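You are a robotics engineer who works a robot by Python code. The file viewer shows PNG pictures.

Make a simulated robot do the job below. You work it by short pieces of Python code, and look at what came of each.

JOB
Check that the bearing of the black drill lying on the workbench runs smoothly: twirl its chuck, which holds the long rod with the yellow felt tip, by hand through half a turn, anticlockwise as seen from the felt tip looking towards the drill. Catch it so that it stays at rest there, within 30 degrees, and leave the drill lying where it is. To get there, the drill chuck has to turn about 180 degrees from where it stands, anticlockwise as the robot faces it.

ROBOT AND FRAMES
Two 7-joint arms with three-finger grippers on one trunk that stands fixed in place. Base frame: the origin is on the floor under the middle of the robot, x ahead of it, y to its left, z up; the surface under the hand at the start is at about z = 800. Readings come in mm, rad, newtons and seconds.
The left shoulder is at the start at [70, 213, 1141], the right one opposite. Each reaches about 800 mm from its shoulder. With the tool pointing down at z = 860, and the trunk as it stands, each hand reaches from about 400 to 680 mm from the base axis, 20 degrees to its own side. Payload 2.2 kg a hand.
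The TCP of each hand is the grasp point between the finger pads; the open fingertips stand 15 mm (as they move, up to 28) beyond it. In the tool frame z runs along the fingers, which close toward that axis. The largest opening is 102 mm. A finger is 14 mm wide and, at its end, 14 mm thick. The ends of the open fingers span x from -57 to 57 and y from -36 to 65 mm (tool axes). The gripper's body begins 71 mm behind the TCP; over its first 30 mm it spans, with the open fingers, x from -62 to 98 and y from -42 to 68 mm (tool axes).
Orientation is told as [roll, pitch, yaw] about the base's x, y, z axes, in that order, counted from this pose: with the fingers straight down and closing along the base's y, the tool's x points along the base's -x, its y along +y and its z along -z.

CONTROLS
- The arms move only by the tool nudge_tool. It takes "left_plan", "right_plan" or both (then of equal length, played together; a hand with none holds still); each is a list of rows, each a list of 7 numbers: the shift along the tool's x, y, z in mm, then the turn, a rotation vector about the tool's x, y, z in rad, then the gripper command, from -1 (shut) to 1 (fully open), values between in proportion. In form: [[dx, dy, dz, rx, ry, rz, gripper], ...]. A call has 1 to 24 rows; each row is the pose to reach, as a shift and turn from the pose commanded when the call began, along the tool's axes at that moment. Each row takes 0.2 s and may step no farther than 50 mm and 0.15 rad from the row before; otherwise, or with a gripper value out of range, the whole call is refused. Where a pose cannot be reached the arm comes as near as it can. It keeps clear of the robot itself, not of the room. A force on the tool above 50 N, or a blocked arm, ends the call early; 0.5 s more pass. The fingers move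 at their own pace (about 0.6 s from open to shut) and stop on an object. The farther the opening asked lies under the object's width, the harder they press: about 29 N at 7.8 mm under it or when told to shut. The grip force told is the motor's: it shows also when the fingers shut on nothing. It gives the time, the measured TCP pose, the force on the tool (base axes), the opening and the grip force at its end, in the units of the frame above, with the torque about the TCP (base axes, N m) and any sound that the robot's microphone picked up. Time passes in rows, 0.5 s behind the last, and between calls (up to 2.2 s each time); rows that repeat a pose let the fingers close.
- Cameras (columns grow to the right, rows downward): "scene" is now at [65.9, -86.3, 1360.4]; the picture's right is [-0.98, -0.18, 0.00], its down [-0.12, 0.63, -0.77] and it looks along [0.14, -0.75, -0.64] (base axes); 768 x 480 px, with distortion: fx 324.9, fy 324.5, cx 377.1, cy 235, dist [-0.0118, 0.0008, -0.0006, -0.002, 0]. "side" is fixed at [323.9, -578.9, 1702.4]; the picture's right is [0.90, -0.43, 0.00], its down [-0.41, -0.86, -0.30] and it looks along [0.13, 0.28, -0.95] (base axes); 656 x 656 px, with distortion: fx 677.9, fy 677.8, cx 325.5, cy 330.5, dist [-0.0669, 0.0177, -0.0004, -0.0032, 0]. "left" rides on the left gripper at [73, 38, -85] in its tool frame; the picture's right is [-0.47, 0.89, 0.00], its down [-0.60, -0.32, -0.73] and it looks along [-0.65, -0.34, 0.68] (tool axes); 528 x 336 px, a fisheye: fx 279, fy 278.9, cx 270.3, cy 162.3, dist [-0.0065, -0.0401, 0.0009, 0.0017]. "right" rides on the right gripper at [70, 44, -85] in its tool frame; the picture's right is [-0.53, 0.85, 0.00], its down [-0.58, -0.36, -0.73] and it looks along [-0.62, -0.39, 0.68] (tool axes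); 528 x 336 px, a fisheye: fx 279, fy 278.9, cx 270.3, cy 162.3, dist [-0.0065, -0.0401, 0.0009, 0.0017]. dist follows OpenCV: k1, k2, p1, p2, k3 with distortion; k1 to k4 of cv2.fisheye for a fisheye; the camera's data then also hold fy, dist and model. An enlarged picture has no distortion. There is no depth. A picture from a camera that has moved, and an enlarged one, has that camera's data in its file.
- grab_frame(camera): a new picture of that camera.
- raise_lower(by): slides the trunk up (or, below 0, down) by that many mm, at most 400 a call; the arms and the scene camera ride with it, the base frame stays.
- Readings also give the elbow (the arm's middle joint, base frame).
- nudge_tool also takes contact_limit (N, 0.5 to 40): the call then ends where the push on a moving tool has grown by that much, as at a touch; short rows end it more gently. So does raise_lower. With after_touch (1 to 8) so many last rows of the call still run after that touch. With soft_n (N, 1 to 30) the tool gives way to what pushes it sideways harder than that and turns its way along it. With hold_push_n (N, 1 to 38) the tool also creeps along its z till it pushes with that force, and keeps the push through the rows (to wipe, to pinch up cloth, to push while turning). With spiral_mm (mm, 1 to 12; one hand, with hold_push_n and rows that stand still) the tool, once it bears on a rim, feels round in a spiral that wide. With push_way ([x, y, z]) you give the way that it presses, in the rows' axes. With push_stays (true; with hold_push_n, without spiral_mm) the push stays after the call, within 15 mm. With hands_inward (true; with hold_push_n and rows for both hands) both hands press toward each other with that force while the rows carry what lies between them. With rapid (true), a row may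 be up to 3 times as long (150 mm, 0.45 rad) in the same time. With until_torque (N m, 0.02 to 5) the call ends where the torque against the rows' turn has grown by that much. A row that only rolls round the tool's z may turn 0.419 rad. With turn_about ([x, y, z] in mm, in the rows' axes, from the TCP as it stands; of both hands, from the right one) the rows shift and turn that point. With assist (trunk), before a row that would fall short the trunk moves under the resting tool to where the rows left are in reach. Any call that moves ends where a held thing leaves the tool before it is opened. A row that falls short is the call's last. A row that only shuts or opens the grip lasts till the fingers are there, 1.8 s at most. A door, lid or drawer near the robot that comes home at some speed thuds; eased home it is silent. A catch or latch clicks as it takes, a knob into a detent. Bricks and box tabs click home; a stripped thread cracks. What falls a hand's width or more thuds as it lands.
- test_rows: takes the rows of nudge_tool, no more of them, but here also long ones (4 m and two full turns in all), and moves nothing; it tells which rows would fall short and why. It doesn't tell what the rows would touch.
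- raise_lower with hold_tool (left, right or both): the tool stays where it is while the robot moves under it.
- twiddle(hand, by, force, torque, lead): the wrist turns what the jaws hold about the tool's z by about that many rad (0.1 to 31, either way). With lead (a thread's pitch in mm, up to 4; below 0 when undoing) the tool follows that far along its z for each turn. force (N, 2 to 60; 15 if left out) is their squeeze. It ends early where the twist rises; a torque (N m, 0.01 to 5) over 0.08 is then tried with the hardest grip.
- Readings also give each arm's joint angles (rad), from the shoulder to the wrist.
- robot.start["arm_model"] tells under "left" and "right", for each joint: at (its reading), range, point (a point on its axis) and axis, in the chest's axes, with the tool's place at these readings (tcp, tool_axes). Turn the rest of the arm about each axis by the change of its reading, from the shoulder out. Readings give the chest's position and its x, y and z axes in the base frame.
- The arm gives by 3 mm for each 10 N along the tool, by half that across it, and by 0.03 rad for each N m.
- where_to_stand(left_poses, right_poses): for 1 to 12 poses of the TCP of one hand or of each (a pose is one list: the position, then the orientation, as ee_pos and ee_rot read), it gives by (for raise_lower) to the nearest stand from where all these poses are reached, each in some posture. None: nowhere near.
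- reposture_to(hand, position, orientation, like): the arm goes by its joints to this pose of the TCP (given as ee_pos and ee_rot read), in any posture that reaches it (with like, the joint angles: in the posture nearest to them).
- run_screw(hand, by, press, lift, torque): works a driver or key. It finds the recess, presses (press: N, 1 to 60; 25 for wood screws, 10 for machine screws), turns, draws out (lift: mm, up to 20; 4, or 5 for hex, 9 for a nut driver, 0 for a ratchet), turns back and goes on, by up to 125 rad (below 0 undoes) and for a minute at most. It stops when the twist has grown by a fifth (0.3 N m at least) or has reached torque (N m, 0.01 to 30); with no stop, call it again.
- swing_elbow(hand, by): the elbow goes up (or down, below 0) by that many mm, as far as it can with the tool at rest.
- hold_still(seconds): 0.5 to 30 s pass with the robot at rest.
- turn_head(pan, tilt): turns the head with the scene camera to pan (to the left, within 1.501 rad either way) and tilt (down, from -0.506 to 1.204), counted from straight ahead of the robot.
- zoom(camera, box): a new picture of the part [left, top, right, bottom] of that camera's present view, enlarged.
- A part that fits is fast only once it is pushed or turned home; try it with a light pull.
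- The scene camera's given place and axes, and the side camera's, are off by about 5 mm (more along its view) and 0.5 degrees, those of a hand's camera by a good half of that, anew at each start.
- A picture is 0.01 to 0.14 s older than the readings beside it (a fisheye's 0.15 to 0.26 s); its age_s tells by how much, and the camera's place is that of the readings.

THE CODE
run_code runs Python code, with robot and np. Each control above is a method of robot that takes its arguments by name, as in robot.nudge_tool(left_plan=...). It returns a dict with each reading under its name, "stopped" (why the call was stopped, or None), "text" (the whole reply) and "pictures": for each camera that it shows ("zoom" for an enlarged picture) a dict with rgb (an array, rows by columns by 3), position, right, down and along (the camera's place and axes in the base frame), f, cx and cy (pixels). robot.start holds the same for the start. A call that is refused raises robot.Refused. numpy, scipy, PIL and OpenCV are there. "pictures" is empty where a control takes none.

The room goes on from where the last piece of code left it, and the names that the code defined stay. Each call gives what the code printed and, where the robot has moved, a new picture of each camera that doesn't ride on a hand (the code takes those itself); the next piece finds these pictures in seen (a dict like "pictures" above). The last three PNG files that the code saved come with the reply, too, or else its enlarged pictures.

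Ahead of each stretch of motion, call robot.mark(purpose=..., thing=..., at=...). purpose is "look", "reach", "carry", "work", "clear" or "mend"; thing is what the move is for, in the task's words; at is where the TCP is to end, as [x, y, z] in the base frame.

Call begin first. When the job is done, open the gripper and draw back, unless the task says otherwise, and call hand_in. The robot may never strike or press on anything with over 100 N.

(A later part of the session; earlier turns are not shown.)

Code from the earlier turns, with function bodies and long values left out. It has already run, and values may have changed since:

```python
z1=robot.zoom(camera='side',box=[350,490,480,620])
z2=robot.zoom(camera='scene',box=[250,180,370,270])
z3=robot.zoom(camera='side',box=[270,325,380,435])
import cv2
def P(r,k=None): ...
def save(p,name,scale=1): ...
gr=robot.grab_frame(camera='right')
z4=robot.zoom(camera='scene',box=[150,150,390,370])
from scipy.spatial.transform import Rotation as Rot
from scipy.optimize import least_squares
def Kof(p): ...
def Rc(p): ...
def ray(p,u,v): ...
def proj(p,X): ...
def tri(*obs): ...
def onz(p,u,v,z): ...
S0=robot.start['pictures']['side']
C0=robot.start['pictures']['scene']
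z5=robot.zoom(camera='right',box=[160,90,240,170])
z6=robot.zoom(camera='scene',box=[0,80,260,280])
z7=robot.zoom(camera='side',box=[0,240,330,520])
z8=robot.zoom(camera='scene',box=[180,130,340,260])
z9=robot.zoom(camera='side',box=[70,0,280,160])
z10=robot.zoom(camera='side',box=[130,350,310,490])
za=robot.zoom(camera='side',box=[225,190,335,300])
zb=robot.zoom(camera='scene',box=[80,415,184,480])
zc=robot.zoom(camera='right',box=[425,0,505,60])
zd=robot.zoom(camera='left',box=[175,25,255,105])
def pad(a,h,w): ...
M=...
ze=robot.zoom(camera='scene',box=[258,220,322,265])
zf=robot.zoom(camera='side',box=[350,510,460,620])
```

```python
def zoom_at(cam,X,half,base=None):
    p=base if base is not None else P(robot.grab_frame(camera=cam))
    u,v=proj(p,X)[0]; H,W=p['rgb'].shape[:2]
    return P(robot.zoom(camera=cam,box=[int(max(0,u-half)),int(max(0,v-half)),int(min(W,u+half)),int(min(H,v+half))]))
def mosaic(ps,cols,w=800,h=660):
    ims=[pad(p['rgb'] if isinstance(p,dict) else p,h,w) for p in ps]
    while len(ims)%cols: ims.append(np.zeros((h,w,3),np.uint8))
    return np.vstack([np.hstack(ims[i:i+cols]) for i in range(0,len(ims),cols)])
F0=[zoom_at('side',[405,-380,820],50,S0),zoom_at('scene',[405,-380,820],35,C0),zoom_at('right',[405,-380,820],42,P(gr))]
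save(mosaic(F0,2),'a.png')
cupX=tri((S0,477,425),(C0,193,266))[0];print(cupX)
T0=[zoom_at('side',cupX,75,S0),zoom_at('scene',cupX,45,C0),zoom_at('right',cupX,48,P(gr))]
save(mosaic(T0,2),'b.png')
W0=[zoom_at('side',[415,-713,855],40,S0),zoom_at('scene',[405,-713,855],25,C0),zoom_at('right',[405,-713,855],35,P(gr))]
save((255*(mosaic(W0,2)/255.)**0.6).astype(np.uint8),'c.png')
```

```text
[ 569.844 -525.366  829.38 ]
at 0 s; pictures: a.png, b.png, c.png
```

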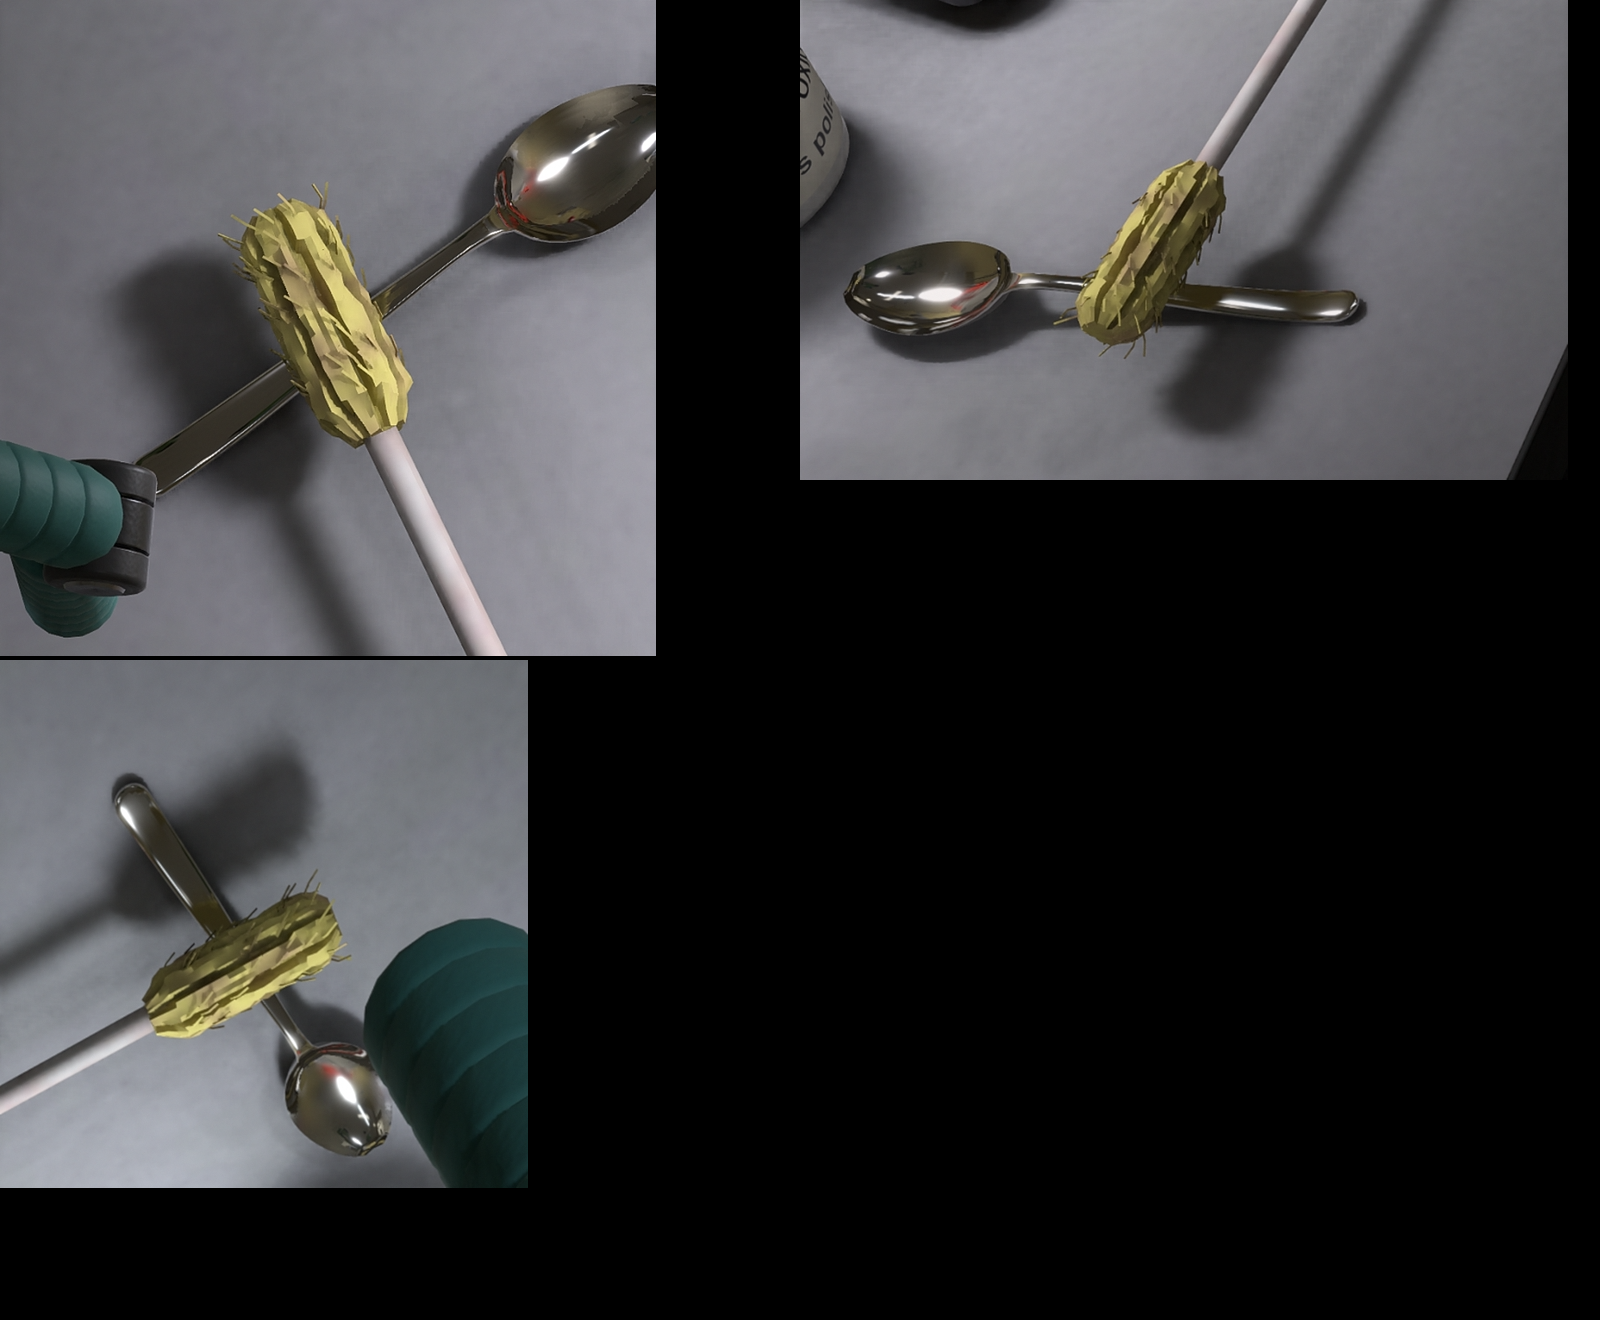

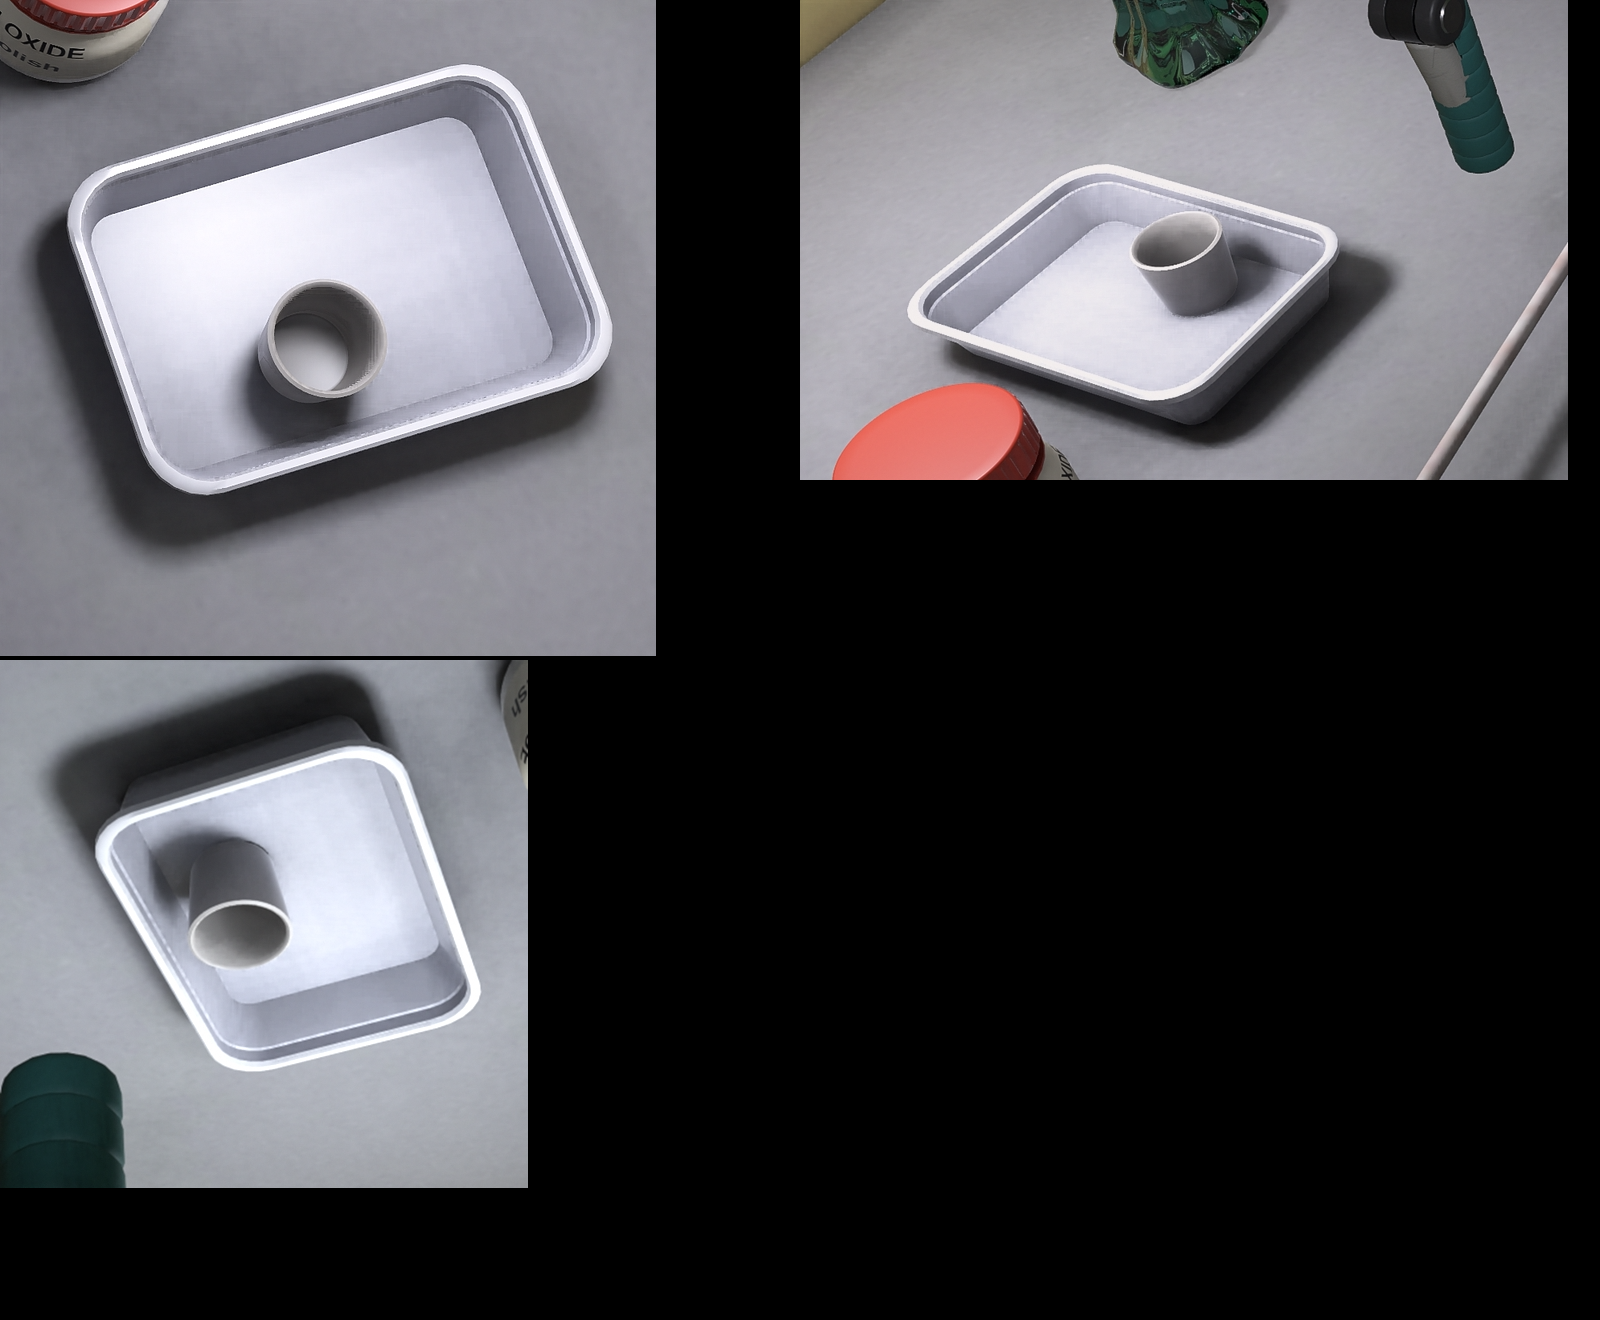

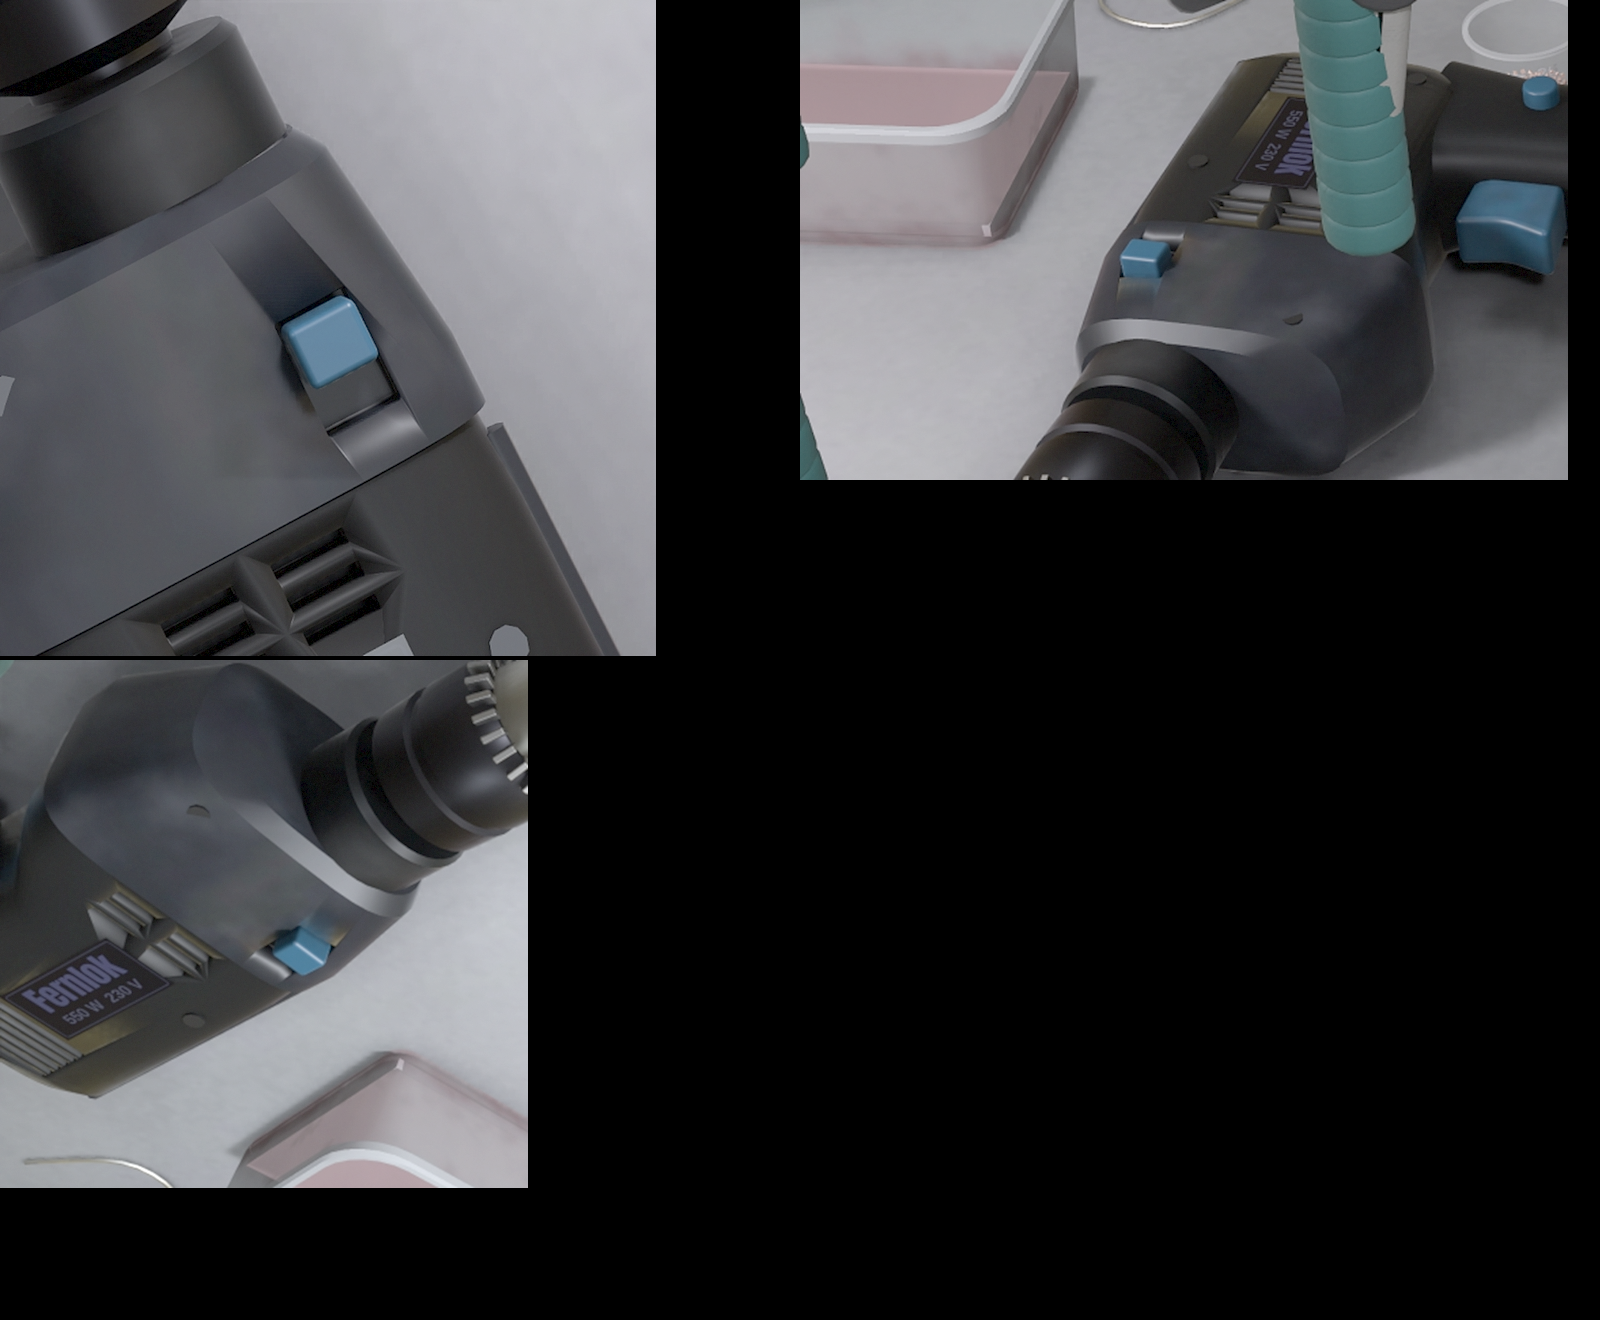

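```python
OBS=[] # (name, cam, pic, u, v)
def add(n,cam,p,u,v): OBS.append((n,cam,p,u,v))
for n,a,b,c,d in [('D1',(220,411),(525,351),(154,246),(151,203)),('D2',(313,405),(462,283),(134,299),(182,297)),('D3',(435,319),(276,290),(150,354),(300,405)),('D4',(224,295),None,(219,237),(287,197)),('D5',(214,236),None,(259,224),(356,181))]:
    for cam,z,q in (('side',za,a),('scene',zb,b),('right',zc,c),('left',zd,d)):
        if q: add(n,cam,P(z),*q)
def add3(n,ps,a,b,c):
    if a: add(n,'side',ps[0],*a)
    if b: add(n,'scene',ps[1],b[0]-800,b[1])
    if c: add(n,'right',ps[2],c[0],c[1]-660)
add3('cup',T0,(327,339),(1176.5,240.5),(240.5,934))
add3('screw',W0,(509,644),(1198,161),(193.5,1020.5))
add3('sw',W0,(331,342),(1143,249),(306,959))
add3('hair',F0,(220,235),(1145,356),(316,871))
add3('neck',F0,(497,222),(1019,282),(302,1048))
add3('lab',W0,(406,634),(1236,183),(175,987))
add3('tub',W0,None,(987,230),(400,1064))
add('jaw','side',P(zf),489/2,259/2);add('jaw','scene',P(ze),331/1.5,543/1.5);add('jaw','right',P(z5),768/2,485/2)
# rod centre line points
LIN=[('side',P(zf),360/2,3/2),('side',P(zf),472/2,240/2),('side',F0[0],487,654),('side',F0[0],386,440),
     ('scene',P(ze),243/1.5,718/1.5),('scene',P(ze),328/1.5,582/1.5),('scene',F0[1],512,2),('scene',F0[1],412,160),
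     ('right',P(z5),1054/2,305/2),('right',P(z5),810/2,440/2),('right',F0[2],2,1101-660),('right',F0[2],142,1022-660)]
CAMS=['side','scene','right','left'];SIG={'side':(5,.009),'scene':(5,.009),'right':(2.7,.005),'left':(2.7,.005)}
def corr(p,e):
    q=dict(p);R=Rc(p);q['position']=p['position']+R.T@e[:3];R2=(R.T@Rot.from_rotvec(e[3:]).as_matrix()).T
    q['right'],q['down'],q['along']=R2;return q
def BA():
    names=sorted(set(o[0] for o in OBS))
    X0=[tri(*[o[2:] for o in OBS if o[0]==n])[0] for n in names]
    pre=[(names.index(n),CAMS.index(c),p['position'],Rc(p),Rc(p)@ray(p,u,v)[1],p['f']) for n,c,p,u,v in OBS]
    prl=[(CAMS.index(c),p['position'],Rc(p),Rc(p)@ray(p,u,v)[1],p['f']) for c,p,u,v in LIN]
    def res(x):
        E=x[:24].reshape(4,6);L=x[24:28];X=x[28:].reshape(-1,3);r=[]
        Rs=[Rot.from_rotvec(e[3:]).as_matrix() for e in E]
        for i,c in enumerate(CAMS): r+=list(E[i,:3]/SIG[c][0]/np.array([.7,.7,1.3]))+list(E[i,3:]/SIG[c][1]/.7)
        for i,c,o,R,d,f in pre:
            v=X[i]-(o+R.T@E[c,:3]);v/=np.linalg.norm(v);r+=list(np.cross(v,R.T@Rs[c]@d)*f/1.5)
        A=np.array([L[0],-640,L[1]]);B=np.array([L[2],-400,L[3]])
        for c,o,R,d,f in prl:
            o2=o+R.T@E[c,:3];n=np.cross(A-o2,B-o2);n/=np.linalg.norm(n);r.append(n@(R.T@Rs[c]@d)*f/1.5)
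        return np.array(r)
    s=least_squares(res,np.r_[np.zeros(24),406,824,406,824,np.ravel(X0)],x_scale='jac')
    sd=np.sqrt(np.diag(np.linalg.inv(s.jac.T@s.jac)))
    print('cost',s.cost,len(s.fun));print(s.x[:24].reshape(4,6));print('axis',s.x[24:28],sd[24:28])
    for n,X in zip(names,s.x[28:].reshape(-1,3)):print(n,X)
    return s
s=BA()
G0=[P(robot.zoom(camera='right',box=b)) for b in ([50,50,170,170],[360,40,480,160],[220,180,320,280])]
save(mosaic(G0,3,530,530),'a.png')
```

```text
cost 27.9123853746597 159
[[ 1.114  0.871 -2.354  0.002  0.001  0.004]
 [-2.224  1.716  7.303  0.013  0.003 -0.006]
 [ 0.122  1.145 -0.874 -0.001  0.002  0.004]
 [-0.068 -1.303 -3.092  0.002  0.    -0.   ]]
axis [405.132 829.722 406.183 828.051] [2.35  3.501 2.144 3.283]
D1 [ 413.124 -180.199  801.222]
D2 [ 434.194 -188.414  801.111]
D3 [ 470.542 -180.445  801.231]
D4 [ 426.444 -152.233  801.09 ]
D5 [ 430.701 -136.459  801.105]
cup [ 568.555 -530.124  834.942]
hair [ 394.339 -352.922  824.088]
jaw [ 405.349 -600.031  834.532]
lab [ 406.384 -753.841  856.168]
neck [ 448.21  -372.176  812.31 ]
screw [ 419.247 -761.226  856.448]
sw [ 415.464 -714.2    859.486]
tub [ 511.329 -795.587  795.129]
at 0 s; pictures: a.png
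```

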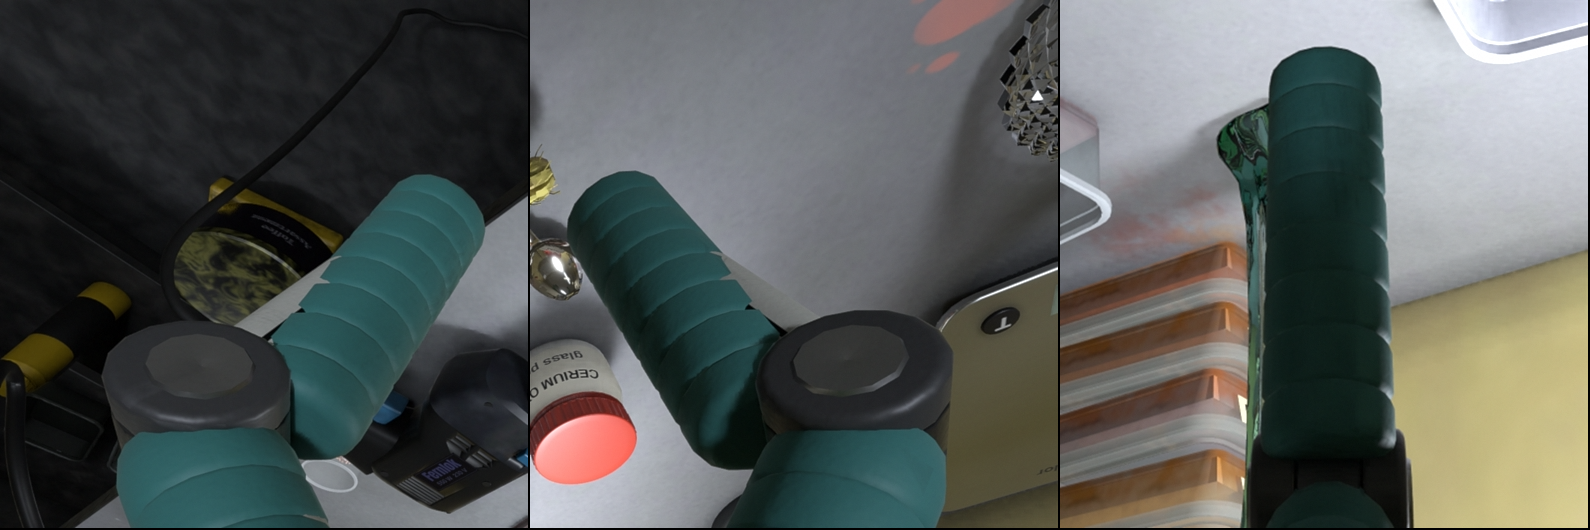

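```python
R0=np.diag([-1.,1,-1])
def pose(r): return np.array(r['right_ee_pos'],float),Rot.from_euler('xyz',r['right_ee_rot']).as_matrix()@R0
cmd=pose(robot.start)
ax=np.array([0.004,1,-0.003]);ax/=np.linalg.norm(ax)
Cc=np.array([405.1,-645,829.3])
m_t=np.array([np.cos(-np.pi/6),np.sin(-np.pi/6),0]);LEAN=np.radians(50)
pc=-16.2*m_t+np.array([0,0,23.])
def grasp(phi,back=0,up=0):
    u=np.array([0,0,1.]);u=u-ax*(u@ax);u/=np.linalg.norm(u);u=Rot.from_rotvec(ax*np.radians(phi)).apply(u)
    z=-ax*np.sin(LEAN)-u*np.cos(LEAN);m=u*np.sin(LEAN)-ax*np.cos(LEAN);n=np.cross(z,m)
    c,s_=np.cos(np.pi/6),.5
    R=np.column_stack([m*c+n*s_,-m*s_+n*c,z])
    return Cc-R@pc-z*back+u*up,R
def gcmd(o): return float(np.clip(o/102*2-1,-1,1))
def rows_of(ps,gs,base=None):
    p0,Rb=base or cmd
    return [[*map(float,Rb.T@(p-p0)),*map(float,Rot.from_matrix(Rb.T@R).as_rotvec()),g] for (p,R),g in zip(ps,gs)]
def ease(n,a=0.25):
    t=np.linspace(0,1,401);v=np.minimum(1,np.minimum(t,1-t)/a);s_=np.cumsum(v);s_/=s_[-1]
    return np.interp(np.arange(1,n+1)/n,t,s_)
def interp(A,B,ss):
    w=Rot.from_matrix(A[1].T@B[1]).as_rotvec()
    return [(A[0]+(B[0]-A[0])*s_,A[1]@Rot.from_rotvec(w*s_).as_matrix()) for s_ in ss]
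pre=grasp(-30,back=35,up=15)
print(pre,np.linalg.norm(Rot.from_matrix(cmd[1].T@pre[1]).as_rotvec()))
ps=interp(cmd,pre,ease(15))+[grasp(-30),grasp(-10),grasp(10),grasp(30),grasp(0),grasp(-30),grasp(30),grasp(30,80,40)]
print(robot.test_rows(right_plan=rows_of(ps,[0.2]*len(ps)))['text'])
print('lamp',tri((S0,568,235),(C0,35,163)))
for ph in (-30,0,30):
    p,R=grasp(ph);print(ph,p,'wrist',p-213.5*R[:,2],'cam',p+R@[70,44,-85])
# finger overlay
def circ(c,R,r,n=36): 
    t=np.linspace(0,2*np.pi,n);return c+r*(np.outer(np.cos(t),R[:,0])+np.outer(np.sin(t),R[:,1]))
def poly(im,p,X,col):
    q=proj(p,X);cv2.polylines(im,[np.round(q*8).astype(np.int32)],False,col,1,cv2.LINE_AA,3)
def draw_f(im,p,T,Rr,tip):
    for a in (90,-30,210):
        d=np.array([np.cos(np.radians(a)),np.sin(np.radians(a)),0])
        for z in (tip,tip-20,tip-40): poly(im,p,circ(T[0]+T[1]@(d*Rr+[0,0,z]),T[1],7),(255,0,0))
ims=[]
for p in G0:
    im=p['rgb'].copy();draw_f(im,p,cmd,57,15);ims.append(im)
save(mosaic(ims,3,530,530),'a.png')
```

```text
(array([ 372.891, -610.686,  885.222]), array([[-0.767, -0.557,  0.318],
       [-0.553,  0.321, -0.769],
       [ 0.326, -0.766, -0.554]])) 1.2448484127282566
every row is in reach
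lamp (array([ 648.   , -425.81 , 1132.207]), [0.8, 0.8])
-30 [ 391.532 -637.669  852.829] wrist [ 323.571 -473.49   971.187] cam [ 286.272 -596.851  889.095]
0 [ 405.129 -637.713  856.472] wrist [ 405.785 -473.753  993.216] cam [ 332.187 -596.88   940.574]
30 [ 418.726 -637.778  852.829] wrist [ 487.999 -474.147  971.187] cam [ 397.689 -597.077  962.199]
at 0 s; pictures: scene, side, a.png
```

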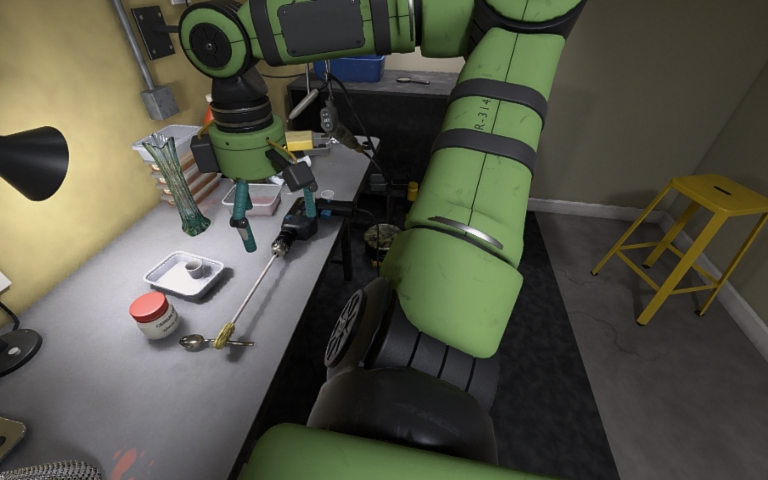

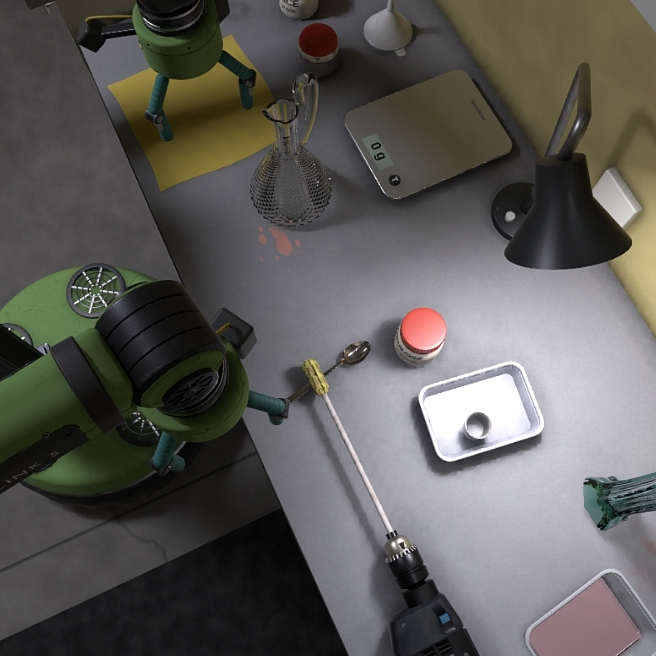

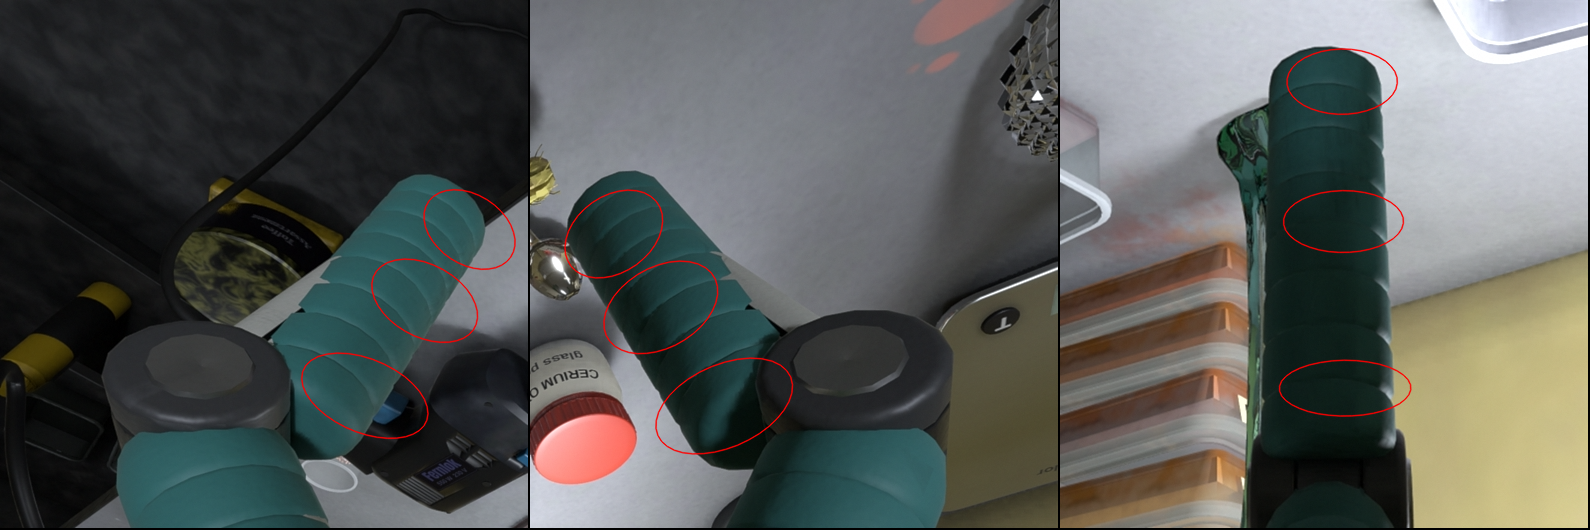

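```python
def go(ps,gs,**kw):
    global cmd,last
    if not isinstance(gs,(list,tuple)): gs=[gs]*len(ps)
    r=robot.nudge_tool(right_plan=rows_of(ps,[gcmd(g) for g in gs]),**kw);last=r
    cmd=ps[-1] if not r['stopped'] else pose(r)
    p,R=pose(r)
    print('stopped',r['stopped'],'t',r['clock'],'pos',p,'err',p-ps[-1][0],'rot err',Rot.from_matrix(R@ps[-1][1].T).as_rotvec())
    print(' F',r['right_contact_force'],'M',r['right_moment'],'open',r['right_opening'],'grip',r['right_gripper_force'],'q',r['right_joint angles'],'elbow',r['right_elbow'])
    return r
robot.mark(purpose='reach',thing='drill chuck',at=[float(v) for v in grasp(-30)[0]])
r=go(interp(cmd,pre,ease(15,.33)),60)
print(r['text'])
T1=pose(r)
g1=P(robot.grab_frame(camera='right'));save(g1,'a.png',2)
```

```text
stopped None t 3.5 pos [ 371.9 -610.2  886. ] err [-0.991  0.486  0.778] rot err [ 0.002  0.004 -0.001]
 F [0.0, -1.5, 0.6] M [0.02, 0.02, 0.0] open 58.1 grip 0.1 q [-0.307, 1.855, -0.431, 2.021, 0.417, -1.208, 0.311] elbow [116.2, -505.9, 1200.6]
clock: 3.5
left_ee_pos: [408.1, -65.3, 1044.6]
left_ee_rot: [0.001, 0.001, 0.001]
left_contact_force: [-0.3, 0.7, 0.1]
left_moment: [0.0, -0.01, 0.0]
left_opening: 99.9
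left_gripper_force: 0.0
left_joint angles: [1.684, 0.052, -1.312, 1.559, -1.457, 1.836, -1.607]
left_elbow: [370.1, 198.5, 1182.3]
right_ee_pos: [371.9, -610.2, 886.0]
right_ee_rot: [-0.94, 0.335, 0.625]
right_contact_force: [0.0, -1.5, 0.6]
right_moment: [0.02, 0.02, 0.0]
right_opening: 58.1
right_gripper_force: 0.1
right_joint angles: [-0.307, 1.855, -0.431, 2.021, 0.417, -1.208, 0.311]
right_elbow: [116.2, -505.9, 1200.6]
right joints allow a turn about the tool's z of: [2.793, -4.189]
trunk travel left (down, up): [-679.0, 261.0]
chest position: [-0.1, -0.6, 1140.7]
chest axes: [[1.0, 0.0, 0.0], [0.0, 1.0, 0.0001], [0.0, -0.0001, 1.0]]
head pan, tilt: [-1.388, 0.698]
at 4 s; pictures: scene, side, a.png
```

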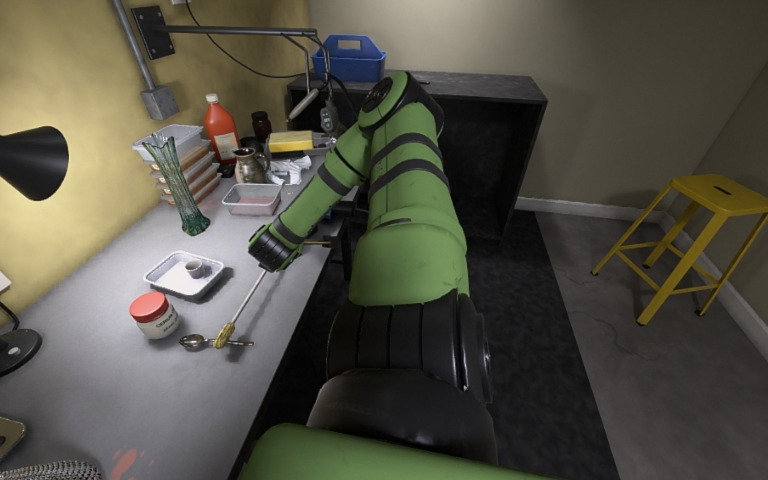

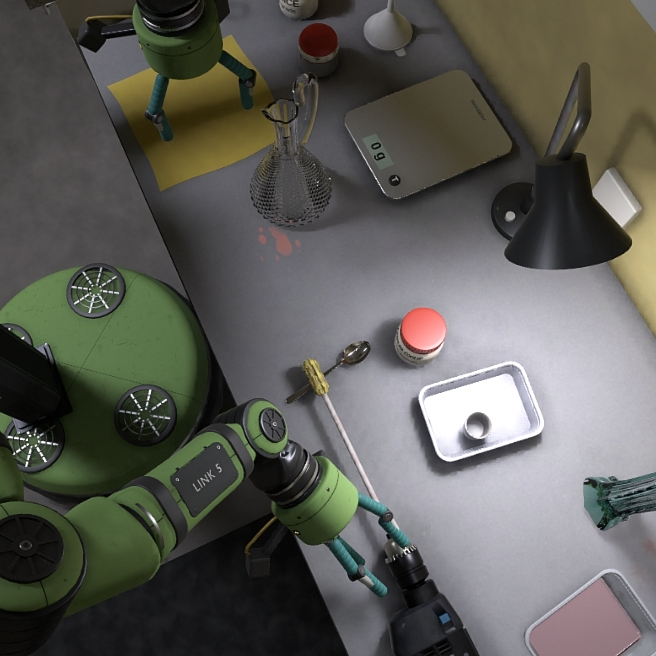

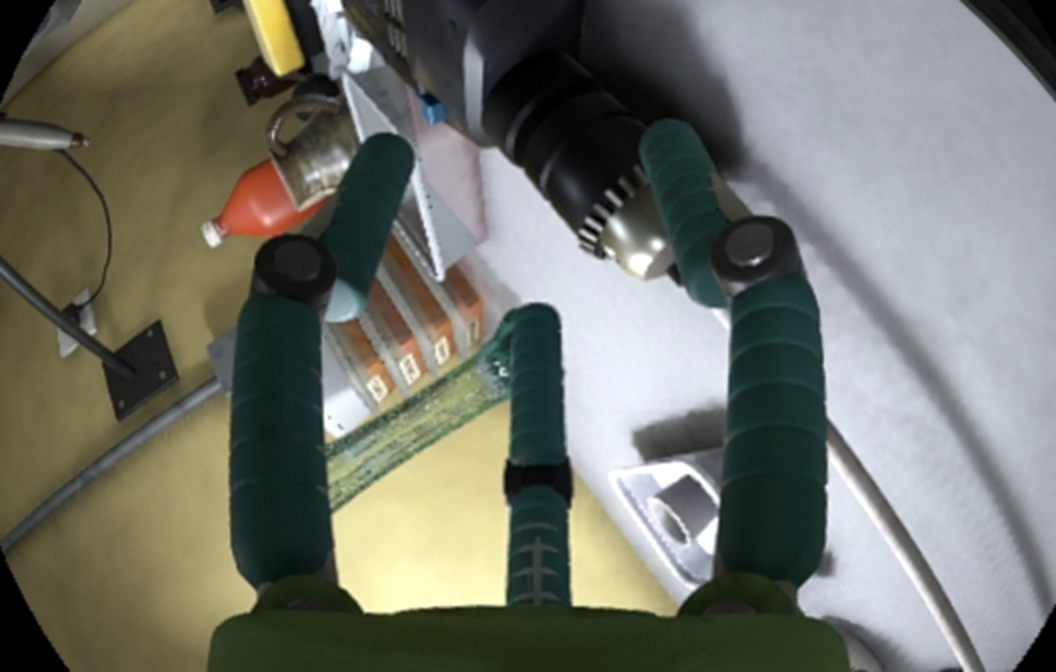

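```python
def gam(a,g=.6): return (255*((a['rgb'] if isinstance(a,dict) else a)/255.)**g).astype(np.uint8)
H1=[P(robot.zoom(camera='right',box=b)) for b in ([125,50,235,160],[300,45,410,155],[220,145,320,245],[195,15,305,125],[270,60,360,150],[300,210,390,300])]
save(mosaic([gam(p) for p in H1],3,530,530),'a.png')
H2=[P(robot.zoom(camera='right',box=b)) for b in ([400,200,500,330],[340,135,380,175])]
save(mosaic([gam(p) for p in H2],2,530,530),'c.png')
s1=P(robot.zoom(camera='side',box=[325,490,445,610]));save(gam(s1),'b.png',2)
```

```text
at 4 s; pictures: a.png, c.png, b.png
```

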